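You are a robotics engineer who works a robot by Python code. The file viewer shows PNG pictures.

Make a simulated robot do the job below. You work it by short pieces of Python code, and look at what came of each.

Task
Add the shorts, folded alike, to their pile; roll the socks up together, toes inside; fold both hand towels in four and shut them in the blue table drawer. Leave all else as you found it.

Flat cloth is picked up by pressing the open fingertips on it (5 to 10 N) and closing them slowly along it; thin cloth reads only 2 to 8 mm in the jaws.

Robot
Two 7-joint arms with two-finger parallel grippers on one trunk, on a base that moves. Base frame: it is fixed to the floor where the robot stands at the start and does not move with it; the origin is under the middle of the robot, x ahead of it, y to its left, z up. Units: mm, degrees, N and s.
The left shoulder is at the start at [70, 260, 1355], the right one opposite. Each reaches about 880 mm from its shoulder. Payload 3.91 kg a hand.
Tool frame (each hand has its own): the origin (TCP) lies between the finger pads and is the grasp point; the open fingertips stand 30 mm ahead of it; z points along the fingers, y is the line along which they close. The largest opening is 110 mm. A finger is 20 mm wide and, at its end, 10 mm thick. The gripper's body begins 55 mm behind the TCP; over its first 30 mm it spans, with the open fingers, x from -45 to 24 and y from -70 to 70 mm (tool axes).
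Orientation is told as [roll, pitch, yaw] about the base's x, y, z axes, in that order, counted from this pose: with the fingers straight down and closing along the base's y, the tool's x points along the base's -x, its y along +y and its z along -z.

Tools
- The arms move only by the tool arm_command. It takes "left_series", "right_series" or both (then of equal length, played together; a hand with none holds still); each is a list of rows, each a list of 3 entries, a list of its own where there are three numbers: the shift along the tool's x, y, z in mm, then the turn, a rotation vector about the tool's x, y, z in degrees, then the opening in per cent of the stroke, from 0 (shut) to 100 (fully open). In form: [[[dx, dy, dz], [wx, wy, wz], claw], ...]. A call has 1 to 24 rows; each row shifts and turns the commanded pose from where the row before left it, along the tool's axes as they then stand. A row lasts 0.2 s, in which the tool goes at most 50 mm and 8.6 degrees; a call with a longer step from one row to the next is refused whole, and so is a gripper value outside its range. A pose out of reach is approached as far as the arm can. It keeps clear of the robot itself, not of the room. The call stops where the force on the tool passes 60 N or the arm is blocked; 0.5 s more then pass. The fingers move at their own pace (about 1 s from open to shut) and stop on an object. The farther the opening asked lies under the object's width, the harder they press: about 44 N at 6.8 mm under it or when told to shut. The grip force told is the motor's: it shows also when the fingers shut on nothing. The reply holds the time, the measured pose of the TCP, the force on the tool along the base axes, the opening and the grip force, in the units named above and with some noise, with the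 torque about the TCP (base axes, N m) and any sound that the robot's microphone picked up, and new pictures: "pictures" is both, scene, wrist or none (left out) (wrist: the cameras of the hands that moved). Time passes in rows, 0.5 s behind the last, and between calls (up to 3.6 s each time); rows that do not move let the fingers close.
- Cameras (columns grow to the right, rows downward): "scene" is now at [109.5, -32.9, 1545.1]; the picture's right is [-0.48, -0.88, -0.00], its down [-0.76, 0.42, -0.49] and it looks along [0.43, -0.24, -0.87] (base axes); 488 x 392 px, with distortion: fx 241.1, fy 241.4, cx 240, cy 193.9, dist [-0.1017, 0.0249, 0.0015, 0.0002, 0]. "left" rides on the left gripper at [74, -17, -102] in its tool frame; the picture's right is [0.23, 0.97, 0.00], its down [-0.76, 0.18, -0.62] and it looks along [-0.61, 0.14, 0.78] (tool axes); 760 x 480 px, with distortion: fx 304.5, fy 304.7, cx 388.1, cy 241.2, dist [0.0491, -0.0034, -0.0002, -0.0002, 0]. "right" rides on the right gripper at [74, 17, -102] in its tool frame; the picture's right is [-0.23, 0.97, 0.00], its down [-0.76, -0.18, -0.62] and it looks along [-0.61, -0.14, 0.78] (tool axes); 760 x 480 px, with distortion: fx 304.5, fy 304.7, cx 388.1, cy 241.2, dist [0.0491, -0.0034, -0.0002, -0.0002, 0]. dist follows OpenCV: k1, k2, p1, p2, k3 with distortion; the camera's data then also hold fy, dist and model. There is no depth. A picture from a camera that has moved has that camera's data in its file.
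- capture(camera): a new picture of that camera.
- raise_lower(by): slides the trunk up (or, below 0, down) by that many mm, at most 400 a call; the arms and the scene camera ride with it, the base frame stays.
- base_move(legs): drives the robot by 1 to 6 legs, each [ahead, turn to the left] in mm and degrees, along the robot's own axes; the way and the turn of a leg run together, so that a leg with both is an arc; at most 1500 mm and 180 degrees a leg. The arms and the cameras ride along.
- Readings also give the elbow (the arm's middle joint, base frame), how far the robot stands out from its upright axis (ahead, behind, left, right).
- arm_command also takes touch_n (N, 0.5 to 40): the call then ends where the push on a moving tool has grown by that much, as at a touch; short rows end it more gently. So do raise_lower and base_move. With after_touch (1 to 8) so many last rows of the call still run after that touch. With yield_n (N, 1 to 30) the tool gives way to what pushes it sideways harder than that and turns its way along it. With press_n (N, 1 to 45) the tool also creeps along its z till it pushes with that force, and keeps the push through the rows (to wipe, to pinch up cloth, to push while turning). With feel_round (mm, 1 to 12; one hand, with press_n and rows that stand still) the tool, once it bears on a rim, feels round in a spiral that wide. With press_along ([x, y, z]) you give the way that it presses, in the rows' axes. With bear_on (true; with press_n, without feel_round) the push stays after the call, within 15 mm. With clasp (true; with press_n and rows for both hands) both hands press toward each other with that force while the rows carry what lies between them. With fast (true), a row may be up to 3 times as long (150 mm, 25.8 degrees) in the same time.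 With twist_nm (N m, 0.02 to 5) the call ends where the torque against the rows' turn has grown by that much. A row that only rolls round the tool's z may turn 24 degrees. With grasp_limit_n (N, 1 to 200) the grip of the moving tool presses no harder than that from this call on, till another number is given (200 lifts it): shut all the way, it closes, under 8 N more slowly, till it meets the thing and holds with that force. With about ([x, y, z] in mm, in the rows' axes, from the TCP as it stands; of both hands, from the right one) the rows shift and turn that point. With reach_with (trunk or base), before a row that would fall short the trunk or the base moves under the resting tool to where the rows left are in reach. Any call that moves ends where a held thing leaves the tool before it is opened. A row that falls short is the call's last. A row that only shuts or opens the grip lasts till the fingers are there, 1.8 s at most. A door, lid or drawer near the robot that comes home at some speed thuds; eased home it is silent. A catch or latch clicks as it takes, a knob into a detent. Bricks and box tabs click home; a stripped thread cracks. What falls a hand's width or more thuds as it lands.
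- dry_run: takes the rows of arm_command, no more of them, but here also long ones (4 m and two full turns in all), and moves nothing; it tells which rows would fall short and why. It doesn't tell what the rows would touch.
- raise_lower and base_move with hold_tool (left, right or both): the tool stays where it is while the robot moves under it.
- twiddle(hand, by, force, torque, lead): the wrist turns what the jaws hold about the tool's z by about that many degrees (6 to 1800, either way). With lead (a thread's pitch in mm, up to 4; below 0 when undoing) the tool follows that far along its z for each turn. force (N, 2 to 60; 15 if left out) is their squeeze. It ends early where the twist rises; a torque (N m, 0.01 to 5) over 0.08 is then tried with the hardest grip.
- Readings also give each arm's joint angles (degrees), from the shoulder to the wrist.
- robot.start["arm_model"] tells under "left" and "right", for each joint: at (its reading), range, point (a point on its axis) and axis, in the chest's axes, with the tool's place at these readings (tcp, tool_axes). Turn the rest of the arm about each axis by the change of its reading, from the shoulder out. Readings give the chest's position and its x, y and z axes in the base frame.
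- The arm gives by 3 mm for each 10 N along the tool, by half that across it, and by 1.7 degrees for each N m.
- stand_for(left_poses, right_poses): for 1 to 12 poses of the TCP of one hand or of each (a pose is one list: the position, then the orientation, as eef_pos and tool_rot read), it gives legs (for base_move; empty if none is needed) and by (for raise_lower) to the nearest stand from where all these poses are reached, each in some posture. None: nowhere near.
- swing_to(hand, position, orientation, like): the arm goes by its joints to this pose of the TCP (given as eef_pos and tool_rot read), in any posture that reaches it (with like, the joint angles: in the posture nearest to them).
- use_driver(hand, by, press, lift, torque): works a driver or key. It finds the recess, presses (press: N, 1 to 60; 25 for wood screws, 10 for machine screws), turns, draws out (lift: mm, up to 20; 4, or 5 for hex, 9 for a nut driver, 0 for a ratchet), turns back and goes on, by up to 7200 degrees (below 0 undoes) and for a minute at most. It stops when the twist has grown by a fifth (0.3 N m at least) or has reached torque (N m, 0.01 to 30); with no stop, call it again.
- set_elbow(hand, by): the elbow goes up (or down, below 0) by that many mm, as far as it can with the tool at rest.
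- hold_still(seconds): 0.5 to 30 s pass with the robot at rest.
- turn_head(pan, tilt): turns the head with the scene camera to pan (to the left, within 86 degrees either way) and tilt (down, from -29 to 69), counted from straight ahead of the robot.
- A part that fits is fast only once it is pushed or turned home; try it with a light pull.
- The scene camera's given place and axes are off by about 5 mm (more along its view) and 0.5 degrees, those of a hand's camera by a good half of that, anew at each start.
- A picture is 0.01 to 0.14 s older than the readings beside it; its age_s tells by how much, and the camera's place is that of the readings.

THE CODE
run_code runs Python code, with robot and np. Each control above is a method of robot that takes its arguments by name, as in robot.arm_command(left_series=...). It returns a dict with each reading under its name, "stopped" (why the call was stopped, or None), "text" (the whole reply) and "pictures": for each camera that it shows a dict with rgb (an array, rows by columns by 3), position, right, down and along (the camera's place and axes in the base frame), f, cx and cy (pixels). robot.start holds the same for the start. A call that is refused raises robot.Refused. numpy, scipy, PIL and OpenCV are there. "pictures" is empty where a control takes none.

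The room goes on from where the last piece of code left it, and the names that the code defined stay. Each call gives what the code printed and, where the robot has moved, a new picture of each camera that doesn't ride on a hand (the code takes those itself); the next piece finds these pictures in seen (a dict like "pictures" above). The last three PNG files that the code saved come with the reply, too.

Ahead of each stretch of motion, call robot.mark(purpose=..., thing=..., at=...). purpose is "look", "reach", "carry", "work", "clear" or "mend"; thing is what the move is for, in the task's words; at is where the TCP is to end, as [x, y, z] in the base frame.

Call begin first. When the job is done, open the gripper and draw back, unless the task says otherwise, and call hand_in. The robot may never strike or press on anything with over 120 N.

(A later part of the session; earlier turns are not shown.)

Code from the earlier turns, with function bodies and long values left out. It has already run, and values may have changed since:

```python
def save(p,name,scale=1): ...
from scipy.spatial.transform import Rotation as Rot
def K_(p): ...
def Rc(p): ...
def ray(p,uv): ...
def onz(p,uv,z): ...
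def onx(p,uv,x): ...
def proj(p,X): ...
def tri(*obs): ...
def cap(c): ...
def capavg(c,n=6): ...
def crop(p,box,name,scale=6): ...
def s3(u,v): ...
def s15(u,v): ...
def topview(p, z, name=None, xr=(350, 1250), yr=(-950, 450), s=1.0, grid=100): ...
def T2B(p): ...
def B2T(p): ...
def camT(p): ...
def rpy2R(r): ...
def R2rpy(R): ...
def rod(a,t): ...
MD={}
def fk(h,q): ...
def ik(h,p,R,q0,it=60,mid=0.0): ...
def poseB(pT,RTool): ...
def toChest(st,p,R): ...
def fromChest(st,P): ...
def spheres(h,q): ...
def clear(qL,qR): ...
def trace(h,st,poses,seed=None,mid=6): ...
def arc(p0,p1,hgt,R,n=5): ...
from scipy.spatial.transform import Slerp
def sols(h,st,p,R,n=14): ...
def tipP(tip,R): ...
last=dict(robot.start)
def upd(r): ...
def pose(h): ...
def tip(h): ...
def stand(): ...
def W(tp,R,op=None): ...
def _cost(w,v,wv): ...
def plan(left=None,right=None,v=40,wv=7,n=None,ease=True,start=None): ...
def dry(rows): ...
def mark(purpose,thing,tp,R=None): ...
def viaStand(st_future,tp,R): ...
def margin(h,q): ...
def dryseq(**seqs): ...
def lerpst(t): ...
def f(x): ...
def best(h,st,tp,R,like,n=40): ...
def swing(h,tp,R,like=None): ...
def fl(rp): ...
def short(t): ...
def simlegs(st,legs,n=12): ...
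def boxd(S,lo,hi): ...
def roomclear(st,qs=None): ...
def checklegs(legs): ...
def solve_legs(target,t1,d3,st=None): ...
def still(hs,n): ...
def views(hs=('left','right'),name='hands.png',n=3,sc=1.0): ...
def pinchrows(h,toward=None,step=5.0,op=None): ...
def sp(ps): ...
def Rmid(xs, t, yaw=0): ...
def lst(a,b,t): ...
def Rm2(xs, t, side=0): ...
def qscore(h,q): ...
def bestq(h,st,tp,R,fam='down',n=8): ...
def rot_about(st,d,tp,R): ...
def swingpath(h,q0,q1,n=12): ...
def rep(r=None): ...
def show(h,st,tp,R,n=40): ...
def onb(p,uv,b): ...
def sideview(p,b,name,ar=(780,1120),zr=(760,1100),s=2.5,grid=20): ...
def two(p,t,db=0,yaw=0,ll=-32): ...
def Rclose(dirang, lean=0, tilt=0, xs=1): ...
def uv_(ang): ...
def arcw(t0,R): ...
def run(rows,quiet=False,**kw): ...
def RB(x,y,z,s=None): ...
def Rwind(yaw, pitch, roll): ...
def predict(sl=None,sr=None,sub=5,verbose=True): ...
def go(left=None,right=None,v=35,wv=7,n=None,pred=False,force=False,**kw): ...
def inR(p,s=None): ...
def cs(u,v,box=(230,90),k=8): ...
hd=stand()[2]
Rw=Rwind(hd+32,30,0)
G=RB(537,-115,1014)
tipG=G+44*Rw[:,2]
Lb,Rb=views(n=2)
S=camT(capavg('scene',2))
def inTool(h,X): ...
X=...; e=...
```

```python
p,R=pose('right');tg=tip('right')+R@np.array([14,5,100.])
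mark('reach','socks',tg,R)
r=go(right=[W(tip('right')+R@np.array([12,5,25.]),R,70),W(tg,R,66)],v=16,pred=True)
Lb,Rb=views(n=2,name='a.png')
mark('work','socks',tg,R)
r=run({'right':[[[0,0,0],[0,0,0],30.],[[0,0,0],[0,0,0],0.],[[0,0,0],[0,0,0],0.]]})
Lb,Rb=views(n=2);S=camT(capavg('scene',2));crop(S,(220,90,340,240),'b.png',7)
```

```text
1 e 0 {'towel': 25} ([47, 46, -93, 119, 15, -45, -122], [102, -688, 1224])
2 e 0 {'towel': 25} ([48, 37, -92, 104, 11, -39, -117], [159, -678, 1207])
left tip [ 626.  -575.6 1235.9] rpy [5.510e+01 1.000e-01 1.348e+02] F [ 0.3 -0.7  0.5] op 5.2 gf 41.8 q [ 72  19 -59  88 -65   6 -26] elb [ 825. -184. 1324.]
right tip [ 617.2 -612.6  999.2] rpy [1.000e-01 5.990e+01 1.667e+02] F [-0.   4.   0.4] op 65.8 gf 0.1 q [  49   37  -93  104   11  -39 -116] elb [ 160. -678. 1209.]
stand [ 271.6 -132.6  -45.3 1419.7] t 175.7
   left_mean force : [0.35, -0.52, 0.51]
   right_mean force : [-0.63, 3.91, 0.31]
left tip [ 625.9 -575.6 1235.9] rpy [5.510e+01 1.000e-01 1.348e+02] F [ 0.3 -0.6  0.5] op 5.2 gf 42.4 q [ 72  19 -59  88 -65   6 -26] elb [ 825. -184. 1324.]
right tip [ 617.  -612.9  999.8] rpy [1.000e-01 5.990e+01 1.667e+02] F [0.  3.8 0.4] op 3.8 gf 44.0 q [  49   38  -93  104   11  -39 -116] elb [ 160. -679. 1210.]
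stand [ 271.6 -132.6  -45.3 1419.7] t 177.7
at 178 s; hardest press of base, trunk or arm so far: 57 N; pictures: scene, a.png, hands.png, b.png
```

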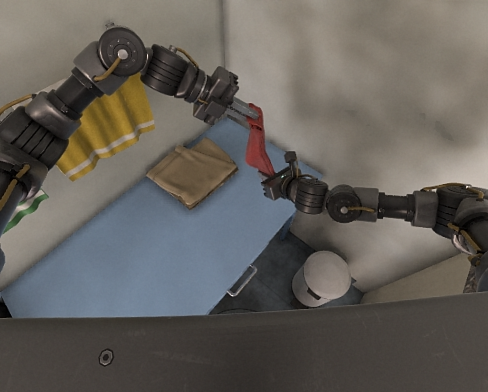

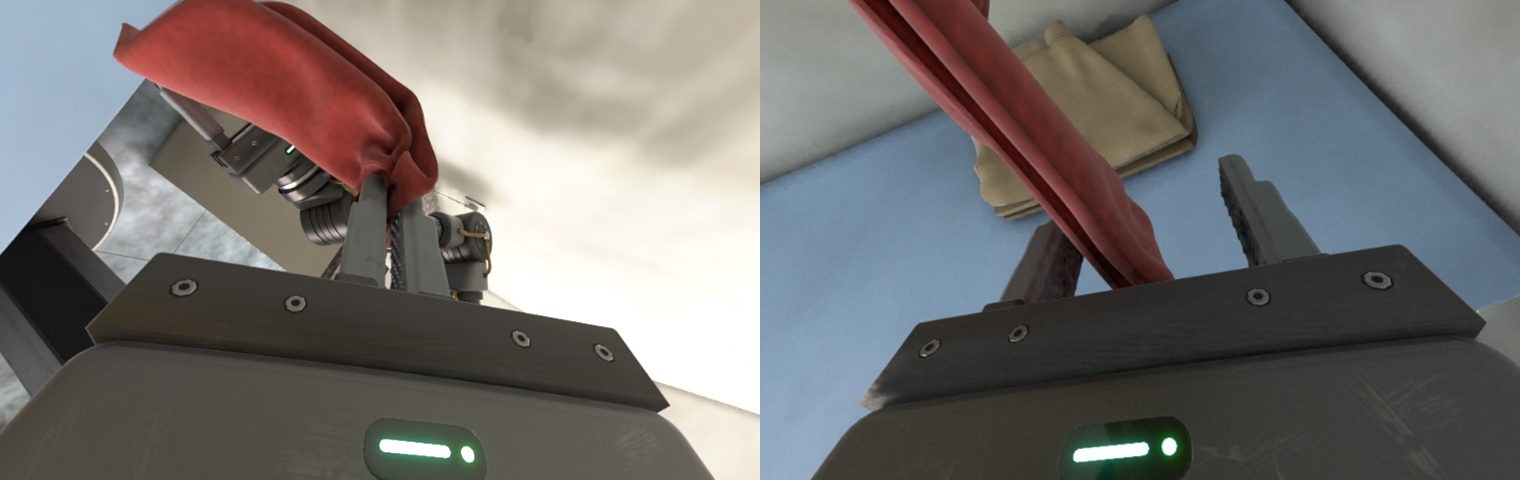

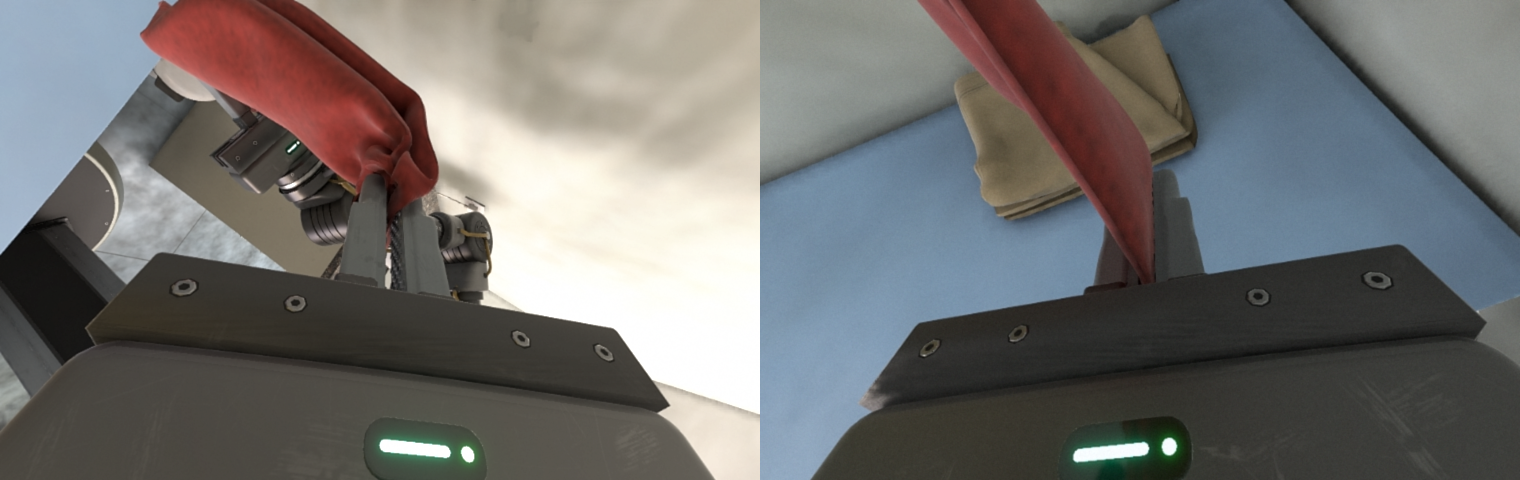

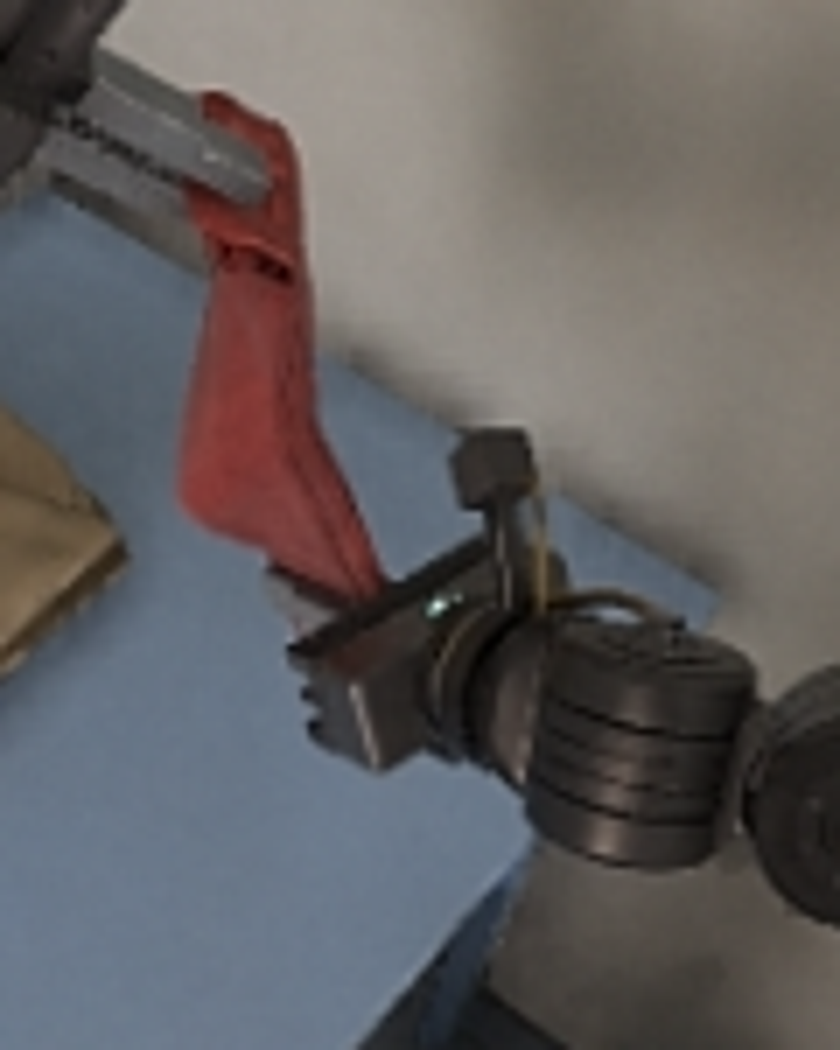

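```python
hd=stand()[2];st=stand()
def takeD(th,L0=222):
    tk=np.interp(th,[0,45,90,180,270,360,450,540],[0,4,16,50,88,126,170,216]);r=np.interp(th,[0,45,90,360,540],[0,8,16,22,30])
    return np.hypot(L0-tk,r)+np.interp(th,[0,90,180],[10,5,0])
def windpose(tipR,yaw,pitch,roll,phi,phi1,ax=0,dD=0,s=None):
    Ra=Rwind(hd+yaw,pitch,0);R2=Rwind(hd+yaw,pitch,roll);t2=RB(*tipR,s);z=Ra[:,2];u=Ra[:,0];l=-Ra[:,1]
    C=t2-42*z;d=lambda f:np.cos(np.radians(f))*u+np.sin(np.radians(f))*l
    t1=C+(takeD(phi+roll)+dD)*d(phi)+ax*z
    z1=-d(phi1);R1=np.stack([z,np.cross(z1,z),z1],1)
    return (t1,R1),(t2,R2)
p,R=pose('right');v=R.T@(tip('left')-(tip('right')-42*R[:,2]));print('H1 in H2',v.round(),inR(tip('right')),(R.T@pose('left')[1]).round(2))
KW=[windpose((578,-125,990),25,27,10,32,58,ax=-60,dD=-14),windpose((574,-160,970),17,23,30,60,68,ax=-25,dD=-5),windpose((570,-190,950),10,20,60,85,78),
    windpose((570,-190,950),10,20,125,88,80),windpose((570,-190,950),10,20,190,90,80),windpose((570,-190,950),10,20,255,92,80),windpose((570,-190,950),10,20,320,95,80),windpose((570,-190,950),10,20,335,135,85)]
sl=[(st,*k[0]) for k in KW];sr=[(st,*k[1]) for k in KW]
predict(sl,sr);print(short(dryseq(left=sl,right=sr)))
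print([inR(k[0][0]) for k in KW])
```

```text
H1 in H2 [204. -38. -76.] [ 584.  -92. 1000.] [[ 0.43  0.56 -0.71]
 [ 0.53  0.49  0.7 ]
 [ 0.73 -0.67 -0.09]]
1 e 0 {'towel': 22} ([55, 27, -50, 107, -59, -6, 9], [821, -106, 1237]) ([42, 39, -91, 105, 24, -40, -115], [133, -664, 1186])
2 e 0 {'towel': 32} ([38, 32, -50, 101, -45, 3, -20], [790, -30, 1170]) ([33, 38, -87, 101, 38, -37, -105], [111, -634, 1152])
3 e 0 {'towel': 68} ([33, 24, -57, 75, -37, 24, -46], [747, -54, 1131]) ([24, 35, -80, 97, 46, -33, -81], [96, -598, 1123])
4 e 0 {'towel': 84} ([33, 20, -58, 71, -35, 25, -48], [730, -74, 1122]) ([16, 33, -65, 98, 39, -30, -22], [80, -564, 1101])
5 e 0 {'arms': 71} ([33, 17, -59, 67, -34, 24, -48], [717, -96, 1120]) ([8, 28, -50, 98, 30, -27, 36], [72, -521, 1080])
6 e 0 {'arms': 68} ([34, 13, -60, 63, -33, 24, -49], [705, -119, 1119]) ([1, 21, -35, 99, 19, -24, 93], [74, -469, 1060])
7 e 0 {'arms': 42} ([36, 8, -61, 59, -32, 24, -50], [690, -145, 1121]) ([-4, 11, -20, 99, 7, -23, 149], [93, -411, 1045])
8 e 0 {'arms': 15, 'table': 87} ([36, -1, -64, 42, -27, 35, -55], [646, -186, 1121]) ([-5, 9, -16, 99, 4, -23, 162], [100, -397, 1043])
every row is in reach
[array([ 522.,  -27., 1197.]), array([ 501.,    5., 1091.]), array([504., -11., 980.]), array([505., -40., 970.]), array([508., -68., 964.]), array([512., -95., 961.]), array([ 516., -125.,  958.]), array([ 513., -164.,  931.])]
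at 178 s; hardest press of base, trunk or arm so far: 57 N; pictures: scene
```

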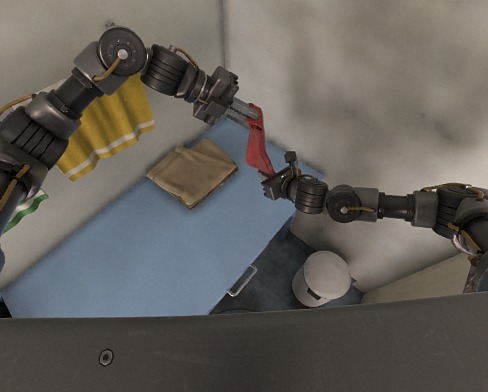

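```python
mark('work','socks',KW[2][1][0],KW[2][1][1])
F0={h:B2T(last[h+'_wrist_force']) for h in MD}
r=go([W(*k[0],0) for k in KW[:3]],[W(*k[1],0) for k in KW[:3]],v=22,wv=6)
Lb,Rb=views(n=2);S=camT(capavg('scene',2));crop(S,(190,130,350,260),'b.png',7)
```

```text
left tip [ 618.7 -498.4  979. ] rpy [ 77.7 -19.7 145. ] F [ 0.2 -0.7  0.3] op 5.2 gf 41.8 q [ 33  25 -57  76 -37  23 -45] elb [ 749.  -52. 1131.]
right tip [ 537.6 -670.9  950.3] rpy [-67.2  28.3  65.8] F [0.7 4.3 0.4] op 3.8 gf 43.8 q [ 24  35 -80  97  46 -33 -81] elb [  96. -595. 1123.]
stand [ 271.6 -132.6  -45.3 1420.1] t 182.3
at 184 s; hardest press of base, trunk or arm so far: 57 N; pictures: scene, hands.png, b.png
```

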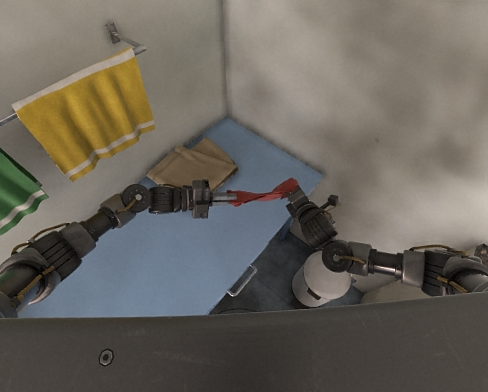

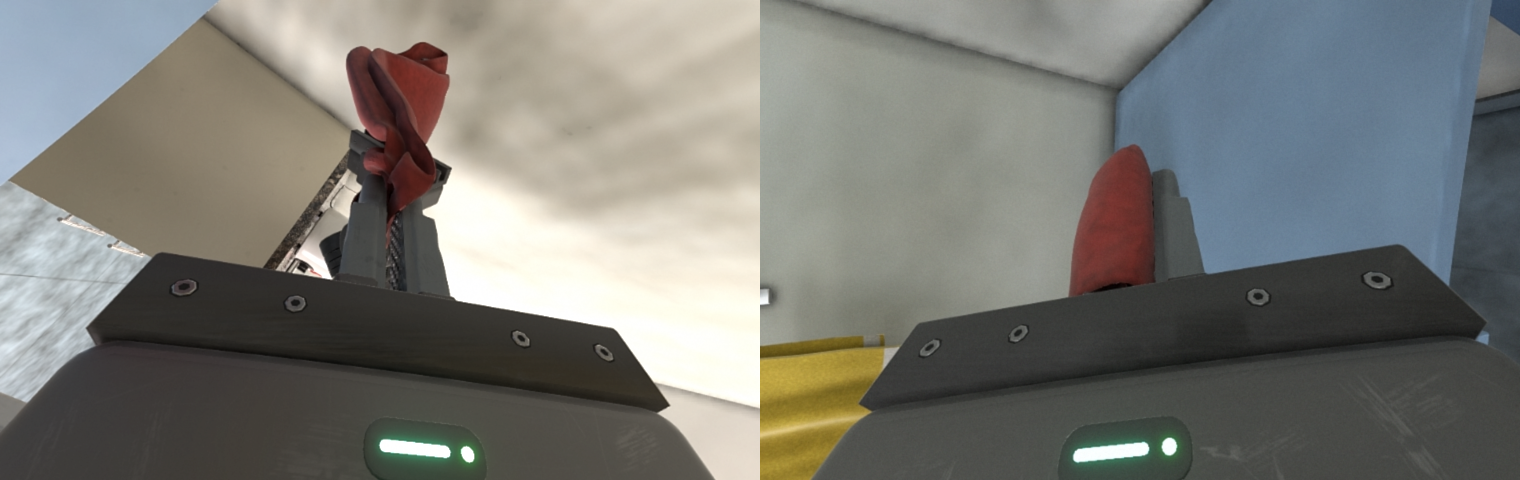

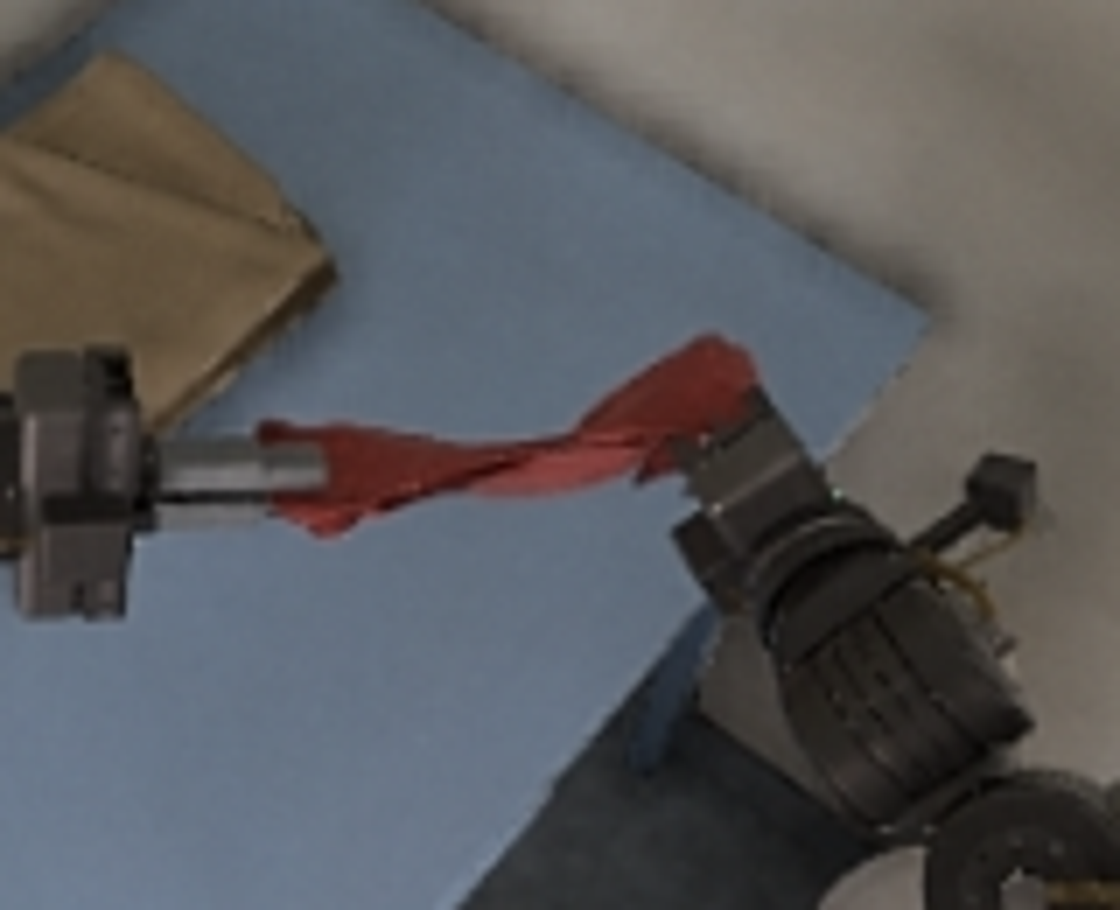

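```python
def windpose2(roll,phi,beta,tw=0,dD=0,phi1=80,tipR=(570,-190,950),yaw=10,pitch=20,axo=0):
    Ra=Rwind(hd+yaw,pitch,0);R2=Rwind(hd+yaw,pitch,roll);t2=RB(*tipR);z=Ra[:,2];u=Ra[:,0];l=-Ra[:,1]
    C=t2-42*z;d=lambda f:np.cos(np.radians(f))*u+np.sin(np.radians(f))*l
    b=np.radians(beta);rad=takeD(phi+roll)-97+97*np.cos(b)+35*np.sin(b)+dD;ax=-35-97*np.sin(b)+35*np.cos(b)+axo
    t1=C+rad*d(phi)+ax*z
    z1=-d(phi1)*np.cos(b)+z*np.sin(b);x1=z*np.cos(b)+d(phi1)*np.sin(b)
    R1=np.stack([x1,np.cross(z1,x1),z1],1)
    R1=R1@Rot.from_euler('z',tw,degrees=True).as_matrix()
    return (t1,R1),(t2,R2)
k=windpose2(60,85,0,tw=20);print('twist raises heel side by',k[0][1][2,0]-windpose2(60,85,0)[0][1][2,0])
K=[windpose2(75,82,20,tw=-8,dD=3),windpose2(100,78,38,tw=-15,dD=5)]
predict([(st,*k[0]) for k in K],[(st,*k[1]) for k in K])
```

```text
twist raises heel side by 0.33713744926214356
1 e 0 {} ([16, 27, -49, 102, -22, -8, -36], [696, 24, 1092]) ([22, 35, -76, 97, 44, -32, -67], [92, -590, 1117])
2 e 0 {} ([4, 19, -49, 115, -2, -34, -48], [608, 37, 1056]) ([19, 34, -71, 97, 41, -31, -45], [85, -577, 1109])
at 184 s; hardest press of base, trunk or arm so far: 57 N; pictures: none, as the robot has not moved
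```

```python
K=[windpose2(75,82,20,tw=10,dD=3),windpose2(100,78,38,tw=20,dD=5)]
mark('work','socks',K[-1][1][0],K[-1][1][1])
r=go([W(*k[0],0) for k in K],[W(*k[1],0) for k in K],v=18,wv=6,pred=True)
Lb,Rb=views(n=2);S=camT(capavg('scene',2));crop(S,(190,130,350,260),'b.png',7)
```

```text
1 e 0 {} ([18, 29, -53, 102, -19, -7, -53], [708, 23, 1099]) ([22, 35, -76, 97, 44, -32, -67], [92, -590, 1118])
2 e 0 {} ([8, 21, -55, 115, 4, -34, -80], [635, 33, 1065]) ([19, 34, -71, 97, 41, -31, -45], [86, -577, 1109])
left tip [ 566.1 -474.8 1023.7] rpy [ 70.    8.8 175.4] F [-0.3 -2.  -0.2] op 5.2 gf 41.6 q [  8  22 -55 115   3 -34 -80] elb [ 638.   34. 1065.]
right tip [ 537.  -671.7  949.3] rpy [-69.6  -9.2  51.4] F [1.1 4.9 0.2] op 3.8 gf 44.0 q [ 19  34 -71  98  41 -31 -44] elb [  85. -576. 1111.]
stand [ 271.6 -132.6  -45.3 1420. ] t 187.9
at 189 s; hardest press of base, trunk or arm so far: 57 N; pictures: scene, hands.png, b.png
```

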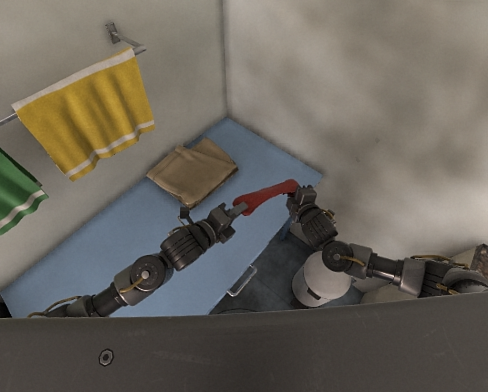

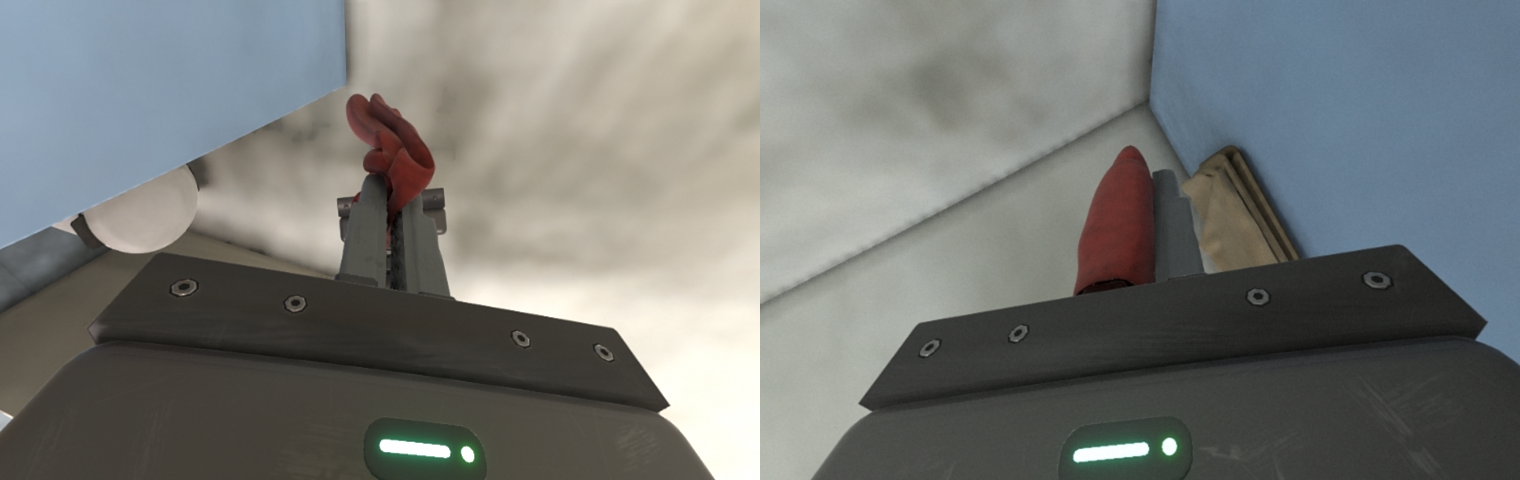

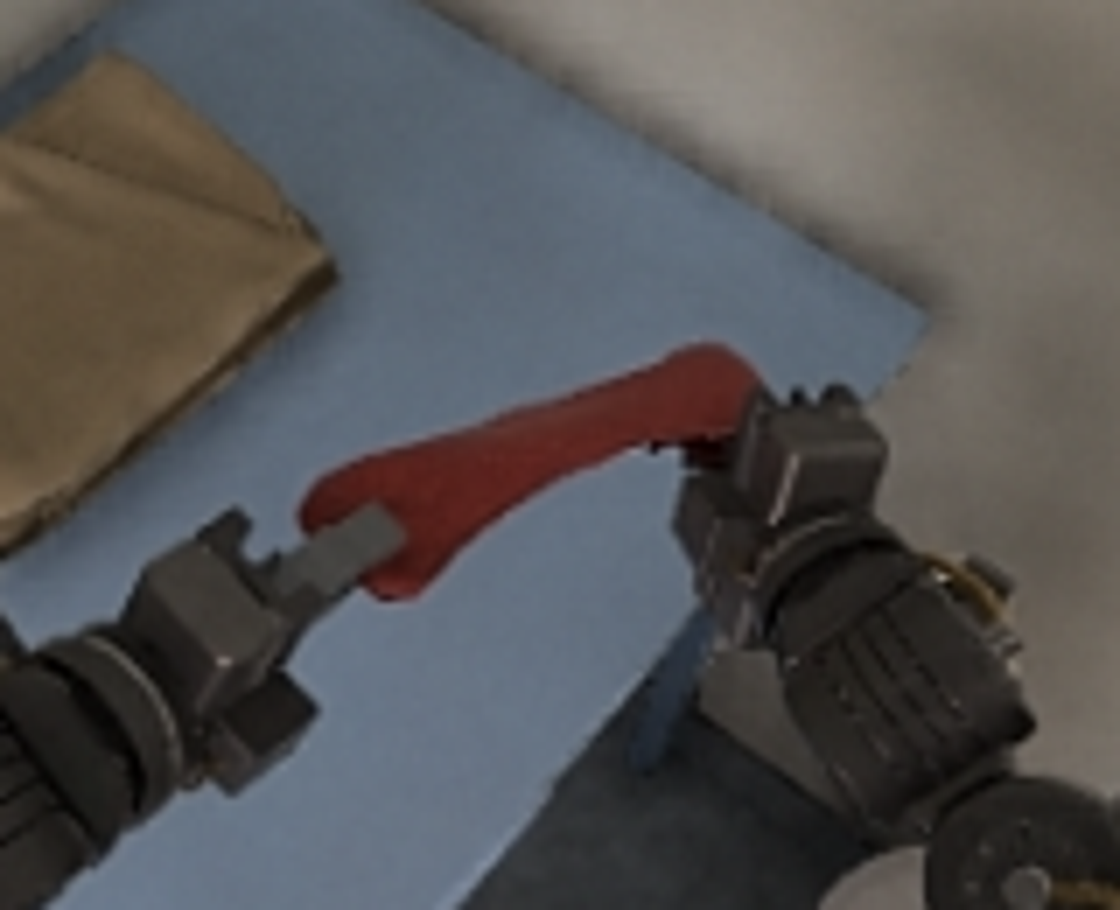

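```python
rep()
Lb,Rb=views(n=2);S=camT(capavg('scene',3));crop(S,(190,130,350,260),'b.png',7)
K=[windpose2(145,78,40,tw=22,dD=2),windpose2(190,78,40,tw=22,dD=1)]
predict([(st,*k[0]) for k in K],[(st,*k[1]) for k in K])
```

```text
left tip [ 566.1 -474.8 1023.7] rpy [ 70.    8.8 175.4] F [-0.3 -2.  -0.2] op 5.2 gf 41.6 q [  8  22 -55 115   3 -34 -80] elb [ 638.   34. 1065.]
right tip [ 537.  -671.7  949.3] rpy [-69.6  -9.2  51.4] F [1.1 4.9 0.2] op 3.8 gf 44.0 q [ 19  34 -71  98  41 -31 -44] elb [  85. -576. 1111.]
stand [ 271.6 -132.6  -45.3 1420. ] t 187.9
1 e 0 {'arms': 83} ([7, 17, -57, 113, 9, -36, -89], [608, 16, 1054]) ([13, 31, -60, 98, 36, -29, -4], [76, -550, 1094])
2 e 0 {'arms': 54} ([7, 14, -57, 111, 10, -35, -91], [596, 1, 1051]) ([7, 28, -50, 98, 29, -27, 36], [71, -519, 1079])
at 189 s; hardest press of base, trunk or arm so far: 57 N; pictures: hands.png, b.png
```

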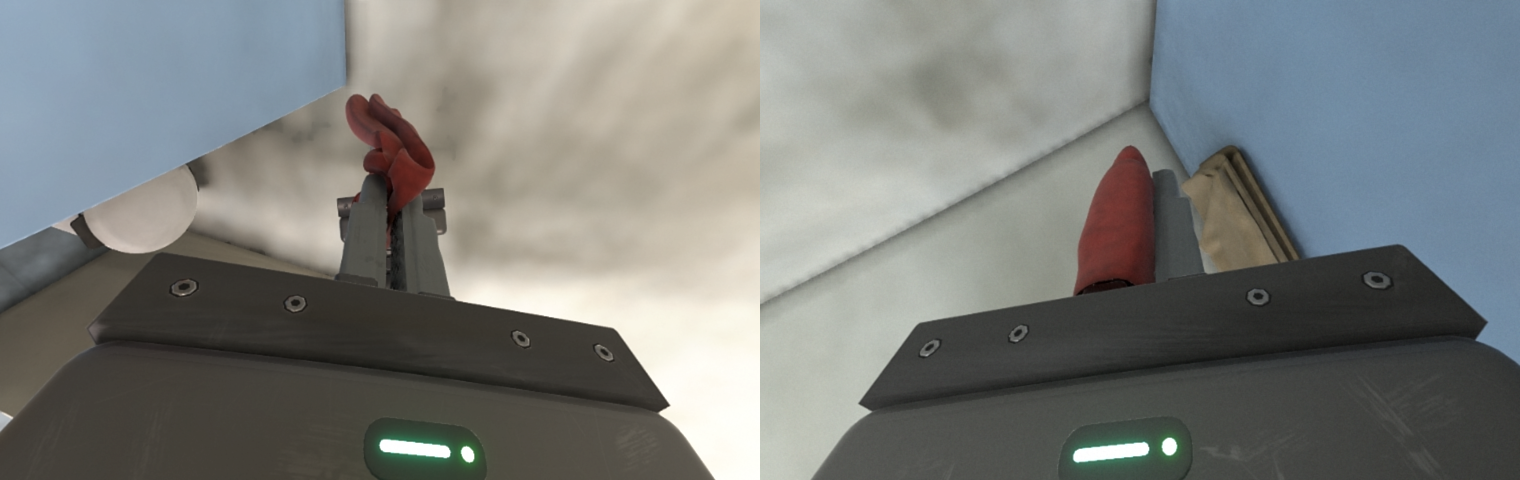

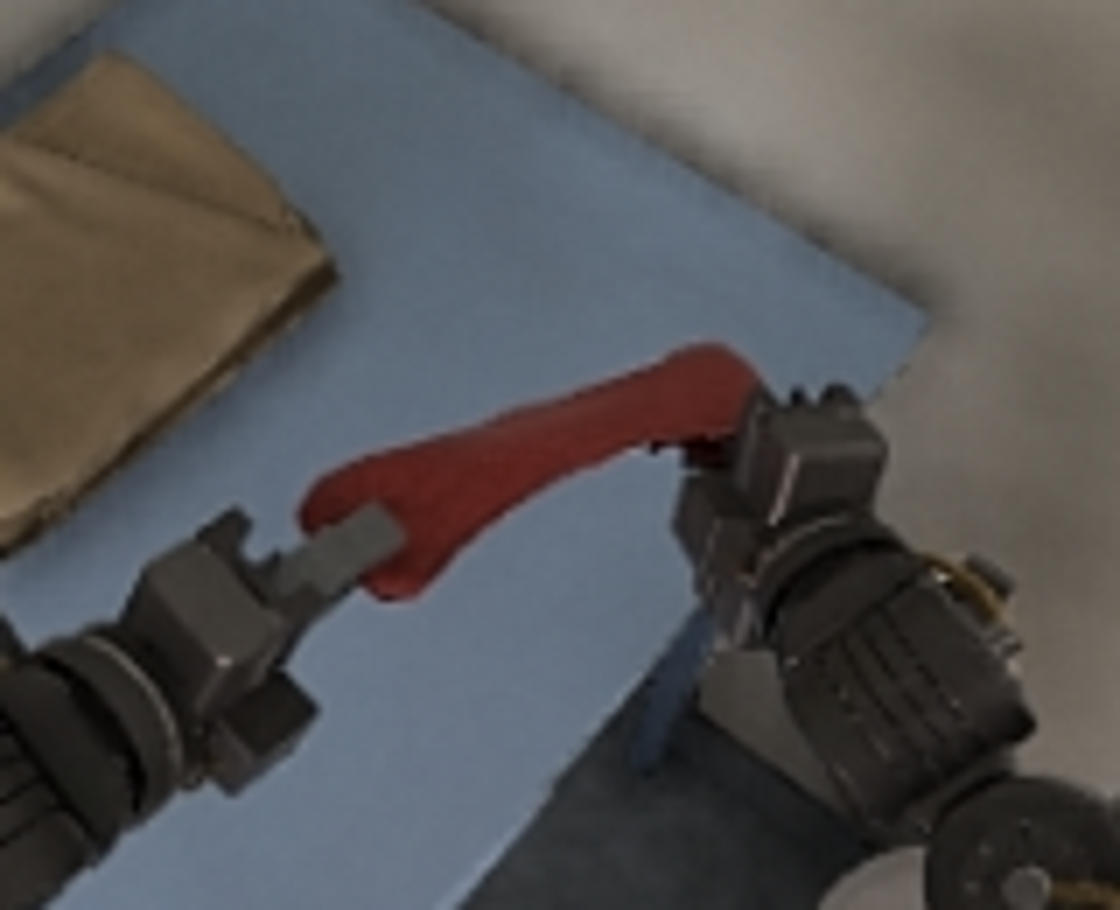

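```python
mark('work','socks',K[-1][1][0],K[-1][1][1])
r=go([W(*k[0],0) for k in K],[W(*k[1],0) for k in K],v=18,wv=8)
Lb,Rb=views(n=2);S=camT(capavg('scene',3));crop(S,(210,150,340,250),'b.png',8)
```

```text
left tip [ 536.7 -507.  1015.2] rpy [ 69.1  11.4 176.9] F [ 0.1 -0.7  0.1] op 5.2 gf 41.2 q [  7  13 -57 110  10 -36 -91] elb [ 596.   -0. 1051.]
right tip [ 537.8 -671.6  950.2] rpy [ 26.4 -67.8 -63.6] F [1.  4.  0.1] op 3.8 gf 43.3 q [  8  28 -51  98  30 -27  37] elb [  72. -520. 1081.]
stand [ 271.6 -132.6  -45.3 1419.9] t 192.1
at 193 s; hardest press of base, trunk or arm so far: 57 N; pictures: scene, hands.png, b.png
```

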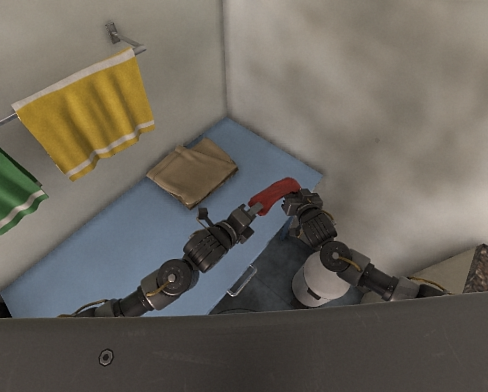

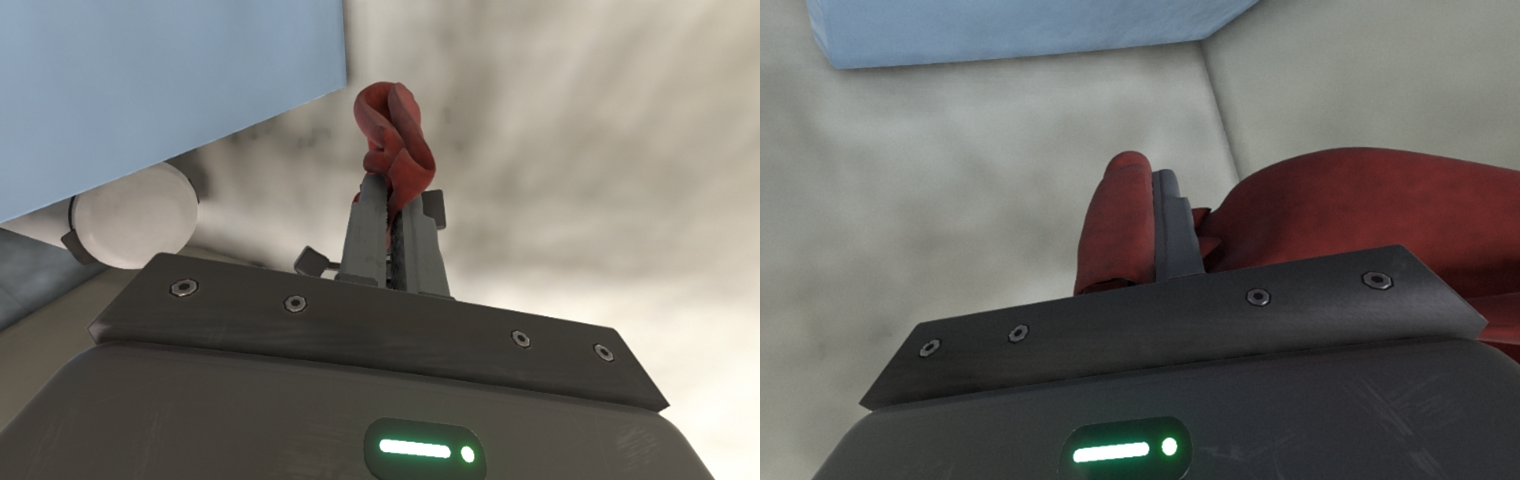

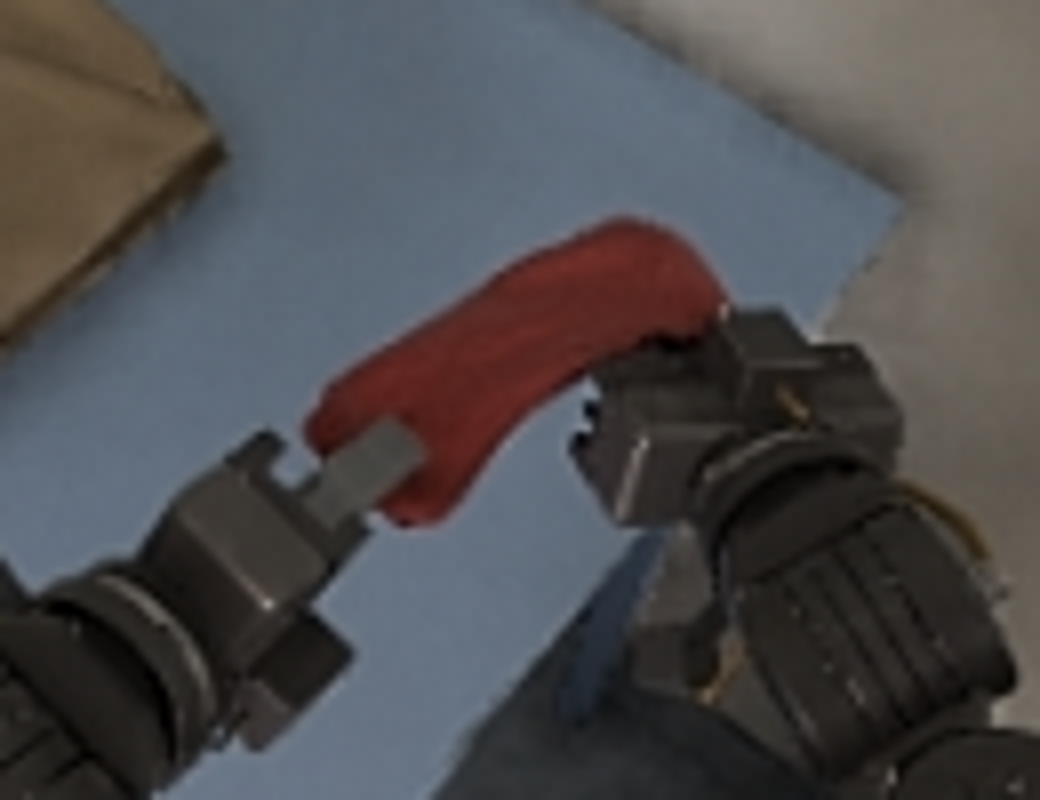

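```python
K=[windpose2(228,80,30,tw=20,dD=5),windpose2(265,84,14,tw=10,dD=6)]
mark('work','socks',K[-1][1][0],K[-1][1][1])
r=go([W(*k[0],0) for k in K],[W(*k[1],0) for k in K],v=16,wv=7,pred=True)
Lb,Rb=views(n=2);S=camT(capavg('scene',3));crop(S,(210,150,340,250),'b.png',8)
```

```text
1 e 0 {'arms': 54} ([14, 18, -56, 104, -6, -25, -74], [644, -10, 1066]) ([4, 24, -42, 99, 24, -25, 70], [71, -493, 1068])
2 e 0 {'arms': 47} ([23, 17, -54, 87, -24, -1, -56], [683, -52, 1088]) ([0, 20, -33, 99, 18, -24, 102], [76, -462, 1058])
left tip [ 555.4 -544.5  983.6] rpy [ 76.   -7.  156.7] F [ 0.1 -0.7  0.2] op 5.2 gf 41.6 q [ 23  17 -54  88 -23  -2 -57] elb [ 684.  -51. 1087.]
right tip [ 537.1 -671.6  950.6] rpy [  70.    -4.9 -123.6] F [ 1.1  4.1 -0.3] op 3.8 gf 43.7 q [  0  19 -32  99  17 -24 102] elb [  77. -458. 1057.]
stand [ 271.6 -132.6  -45.3 1419.5] t 195.9
at 198 s; hardest press of base, trunk or arm so far: 57 N; pictures: scene, hands.png, b.png
```

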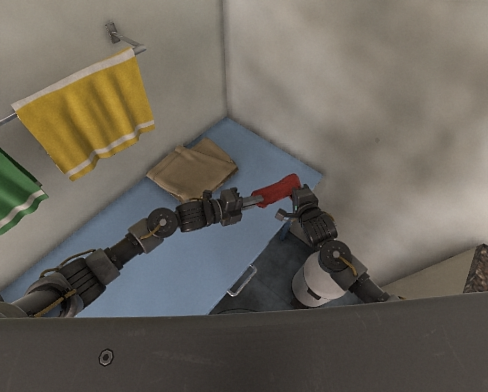

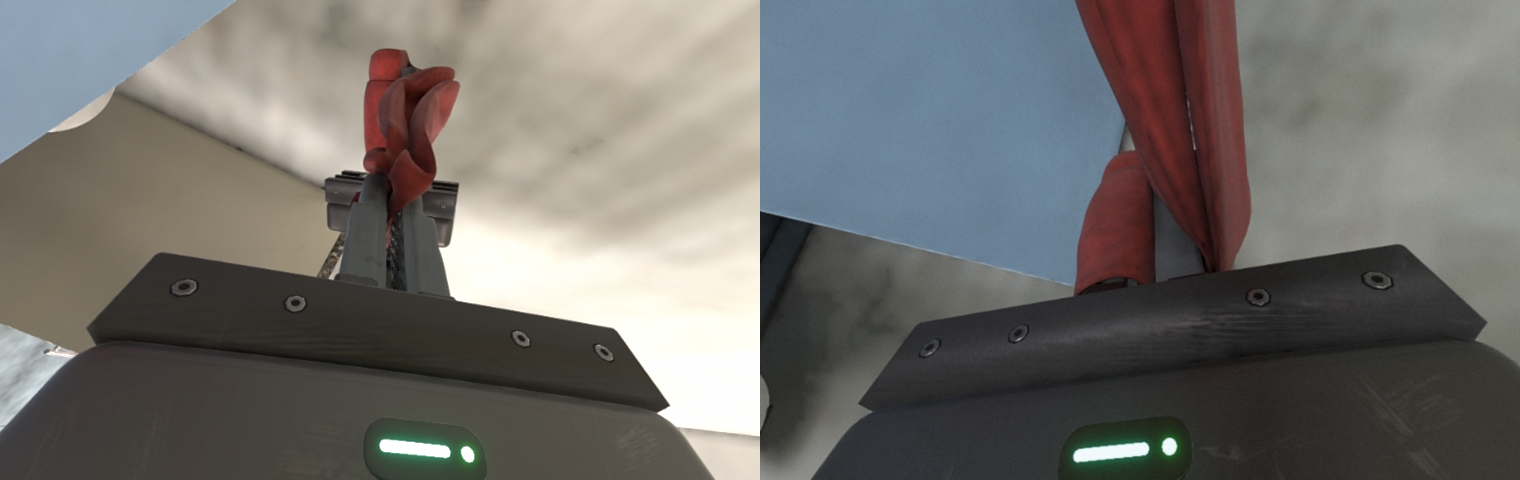

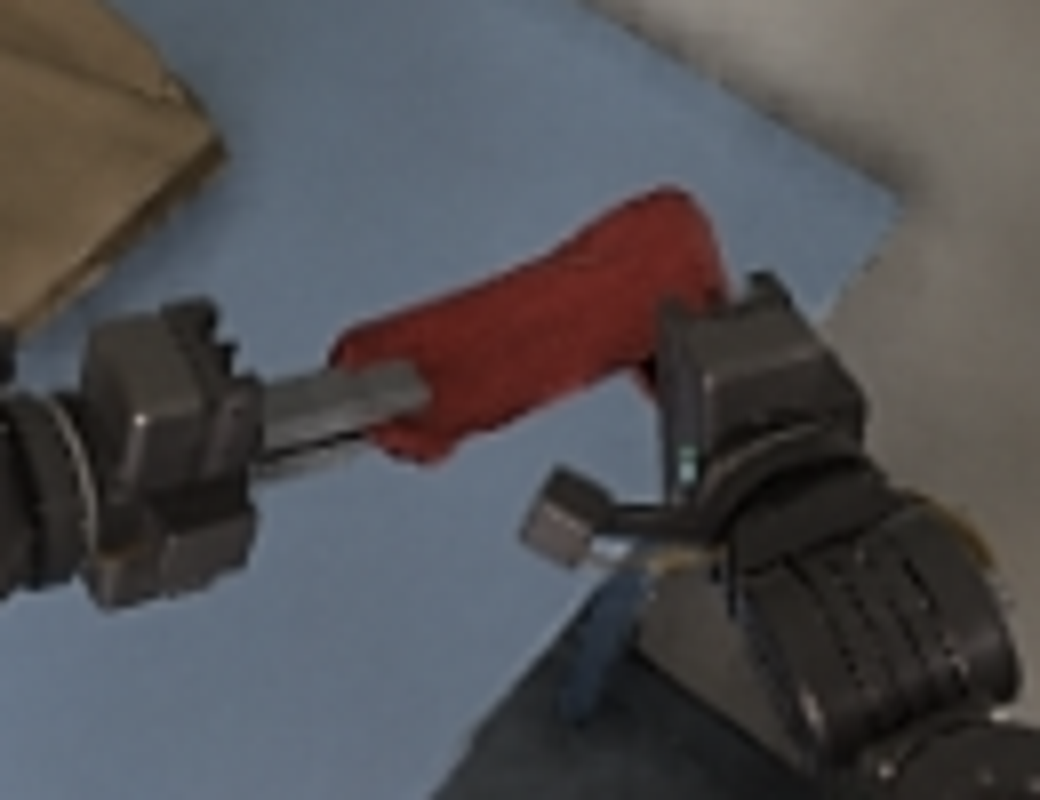

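```python
K=[windpose2(298,92,6,tw=4,dD=9,phi1=82,tipR=(568,-190,958)),windpose2(325,115,2,dD=11,phi1=88,tipR=(566,-190,968)),windpose2(335,145,0,dD=12,phi1=95,tipR=(564,-190,978))]
mark('work','socks',K[-1][1][0],K[-1][1][1])
r=go([W(*k[0],0) for k in K],[W(*k[1],0) for k in K],v=12,wv=6,pred=True)
Lb,Rb=views(n=2);S=camT(capavg('scene',3));crop(S,(210,150,340,250),'b.png',8)
```

```text
1 e 0 {'arms': 51} ([28, 14, -54, 74, -29, 13, -53], [684, -88, 1097]) ([-3, 15, -24, 101, 11, -25, 130], [82, -429, 1049])
2 e 0 {'arms': 28} ([29, 7, -56, 58, -29, 27, -55], [659, -127, 1096]) ([-5, 11, -18, 103, 6, -26, 153], [91, -405, 1045])
3 e 0 {'arms': 17, 'table': 87} ([31, -2, -59, 41, -26, 42, -59], [626, -176, 1106]) ([-6, 9, -16, 106, 5, -28, 162], [93, -396, 1044])
left tip [ 507.3 -607.9  948.8] rpy [ 95.1 -20.  144.8] F [ 0.5 -0.7  1.3] op 5.2 gf 42.2 q [ 31  -2 -59  41 -25  42 -58] elb [ 628. -174. 1106.]
right tip [ 533.9 -666.4  977.7] rpy [  48.9   58.5 -161.6] F [0.7 3.7 0.1] op 3.8 gf 43.9 q [ -6  10 -16 106   4 -28 163] elb [  93. -396. 1045.]
stand [ 271.6 -132.6  -45.3 1420.2] t 202.3
at 203 s; hardest press of base, trunk or arm so far: 57 N; pictures: scene, hands.png, b.png
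```

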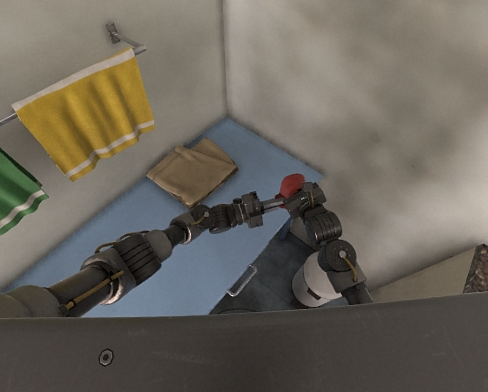

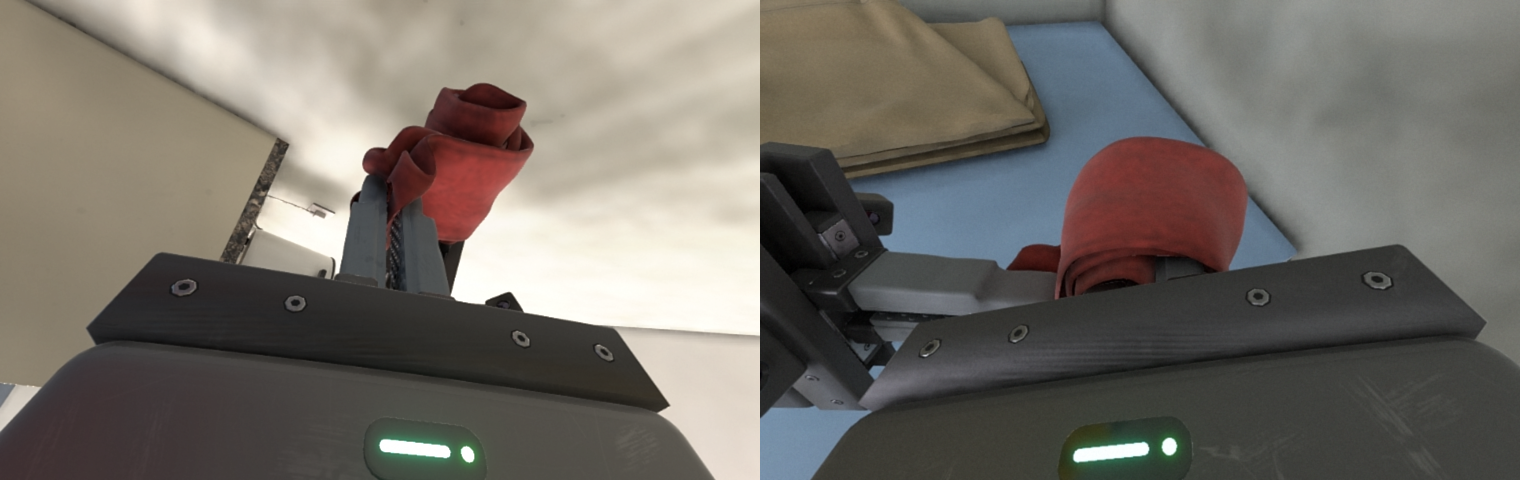

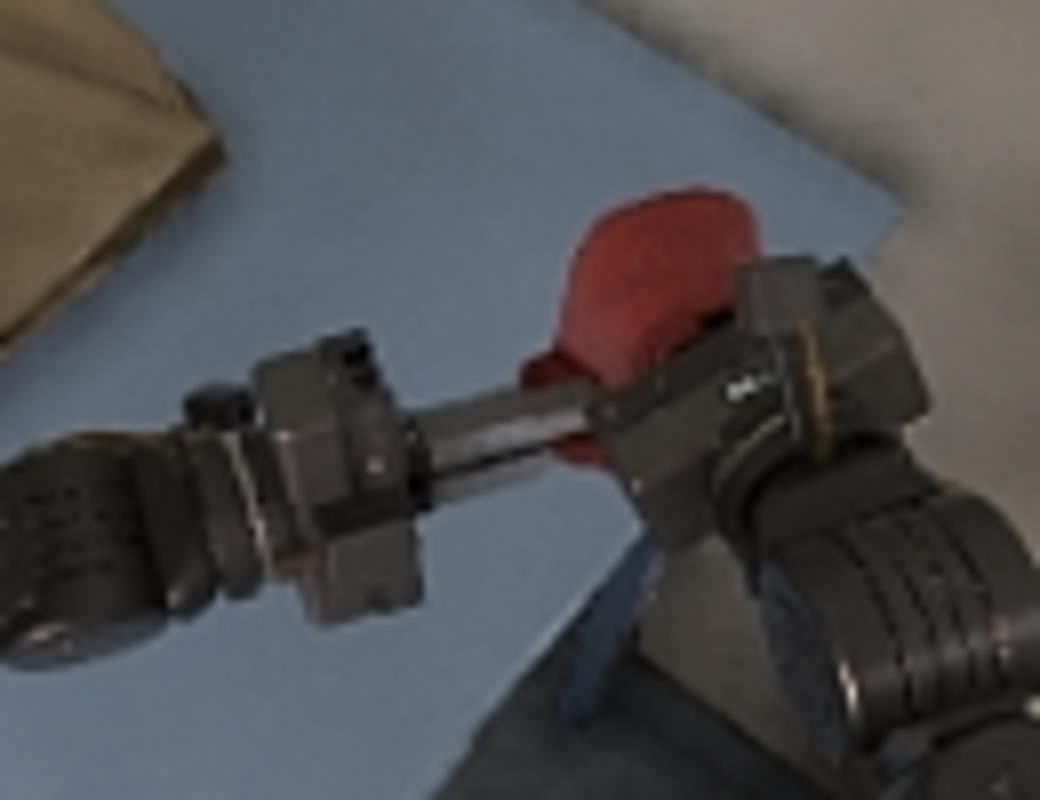

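```python
mark('carry','socks',[665,-545,978],pose('right')[1])
r=upd(robot.base_move(legs=[[0,20]]));rep(r)
st=stand();hd=st[2]
qR0=np.array(last['right_joint angles'],float)
for yw in (-20,-5,10,25):
  for pt in (20,28):
    for (x,y) in ((520,-200),(540,-150)):
        bestr=None
        for roll in range(320,375,5):
            R=Rwind(hd+yw,pt,roll);tp=RB(x,y,805)
            q=qR0.copy();p0,Ra=toChest(st,*pose('right'));p1,Rb_=toChest(st,tipP(tp,R),R)
            for t in np.linspace(0,1,6)[1:]:
                q,e=ik('right',p0*(1-t)+p1*t,Slerp([0,1],Rot.from_matrix([Ra,Rb_]))(t).as_matrix(),q,it=25)
            if e<1 and q[6]<168 and q[1]>4: bestr=(roll,q.round())
        print(yw,pt,(x,y),RB(x,y,805).round(),bestr)
```

```text
left tip [ 657.2 -499.1  948.3] rpy [ 95.  -20.  164.9] F [ 1.2 -0.8  0.9] op 4.9 gf 41.6 q [ 31  -2 -59  41 -25  42 -58] elb [ 621.  -51. 1106.]
right tip [ 701.6 -545.5  977.8] rpy [  49.    58.6 -141.5] F [-0.6  3.3  0.2] op 3.8 gf 44.0 q [ -6  10 -16 106   4 -28 163] elb [ 195. -443. 1045.]
stand [ 276.3 -131.4  -25.3 1420.2] t 204.3
-20 20 (520, -200) [ 661. -534.  805.] None
-20 20 (540, -150) [ 700. -498.  805.] None
-20 28 (520, -200) [ 661. -534.  805.] None
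-20 28 (540, -150) [ 700. -498.  805.] None
-5 20 (520, -200) [ 661. -534.  805.] None
-5 20 (540, -150) [ 700. -498.  805.] None
-5 28 (520, -200) [ 661. -534.  805.] None
-5 28 (540, -150) [ 700. -498.  805.] None
10 20 (520, -200) [ 661. -534.  805.] (340, array([ -6.,   6., -16.,  72.,   5.,   5., 167.]))
10 20 (540, -150) [ 700. -498.  805.] None
10 28 (520, -200) [ 661. -534.  805.] (340, array([ -7.,   7., -16.,  78.,   4.,  -8., 167.]))
10 28 (540, -150) [ 700. -498.  805.] (320, array([ -2.,   4., -24.,  74.,  11.,  -9., 148.]))
25 20 (520, -200) [ 661. -534.  805.] (335, array([ -3.,  16., -20.,  70.,  -8.,  10., 166.]))
25 20 (540, -150) [ 700. -498.  805.] (340, array([  0.,  10., -21.,  67.,  -7.,   7., 167.]))
25 28 (520, -200) [ 661. -534.  805.] (335, array([ -3.,  17., -20.,  76., -10.,  -4., 167.]))
25 28 (540, -150) [ 700. -498.  805.] (340, array([  0.,  11., -21.,  73.,  -8.,  -6., 168.]))
at 205 s; hardest press of base, trunk or arm so far: 57 N; pictures: scene
```

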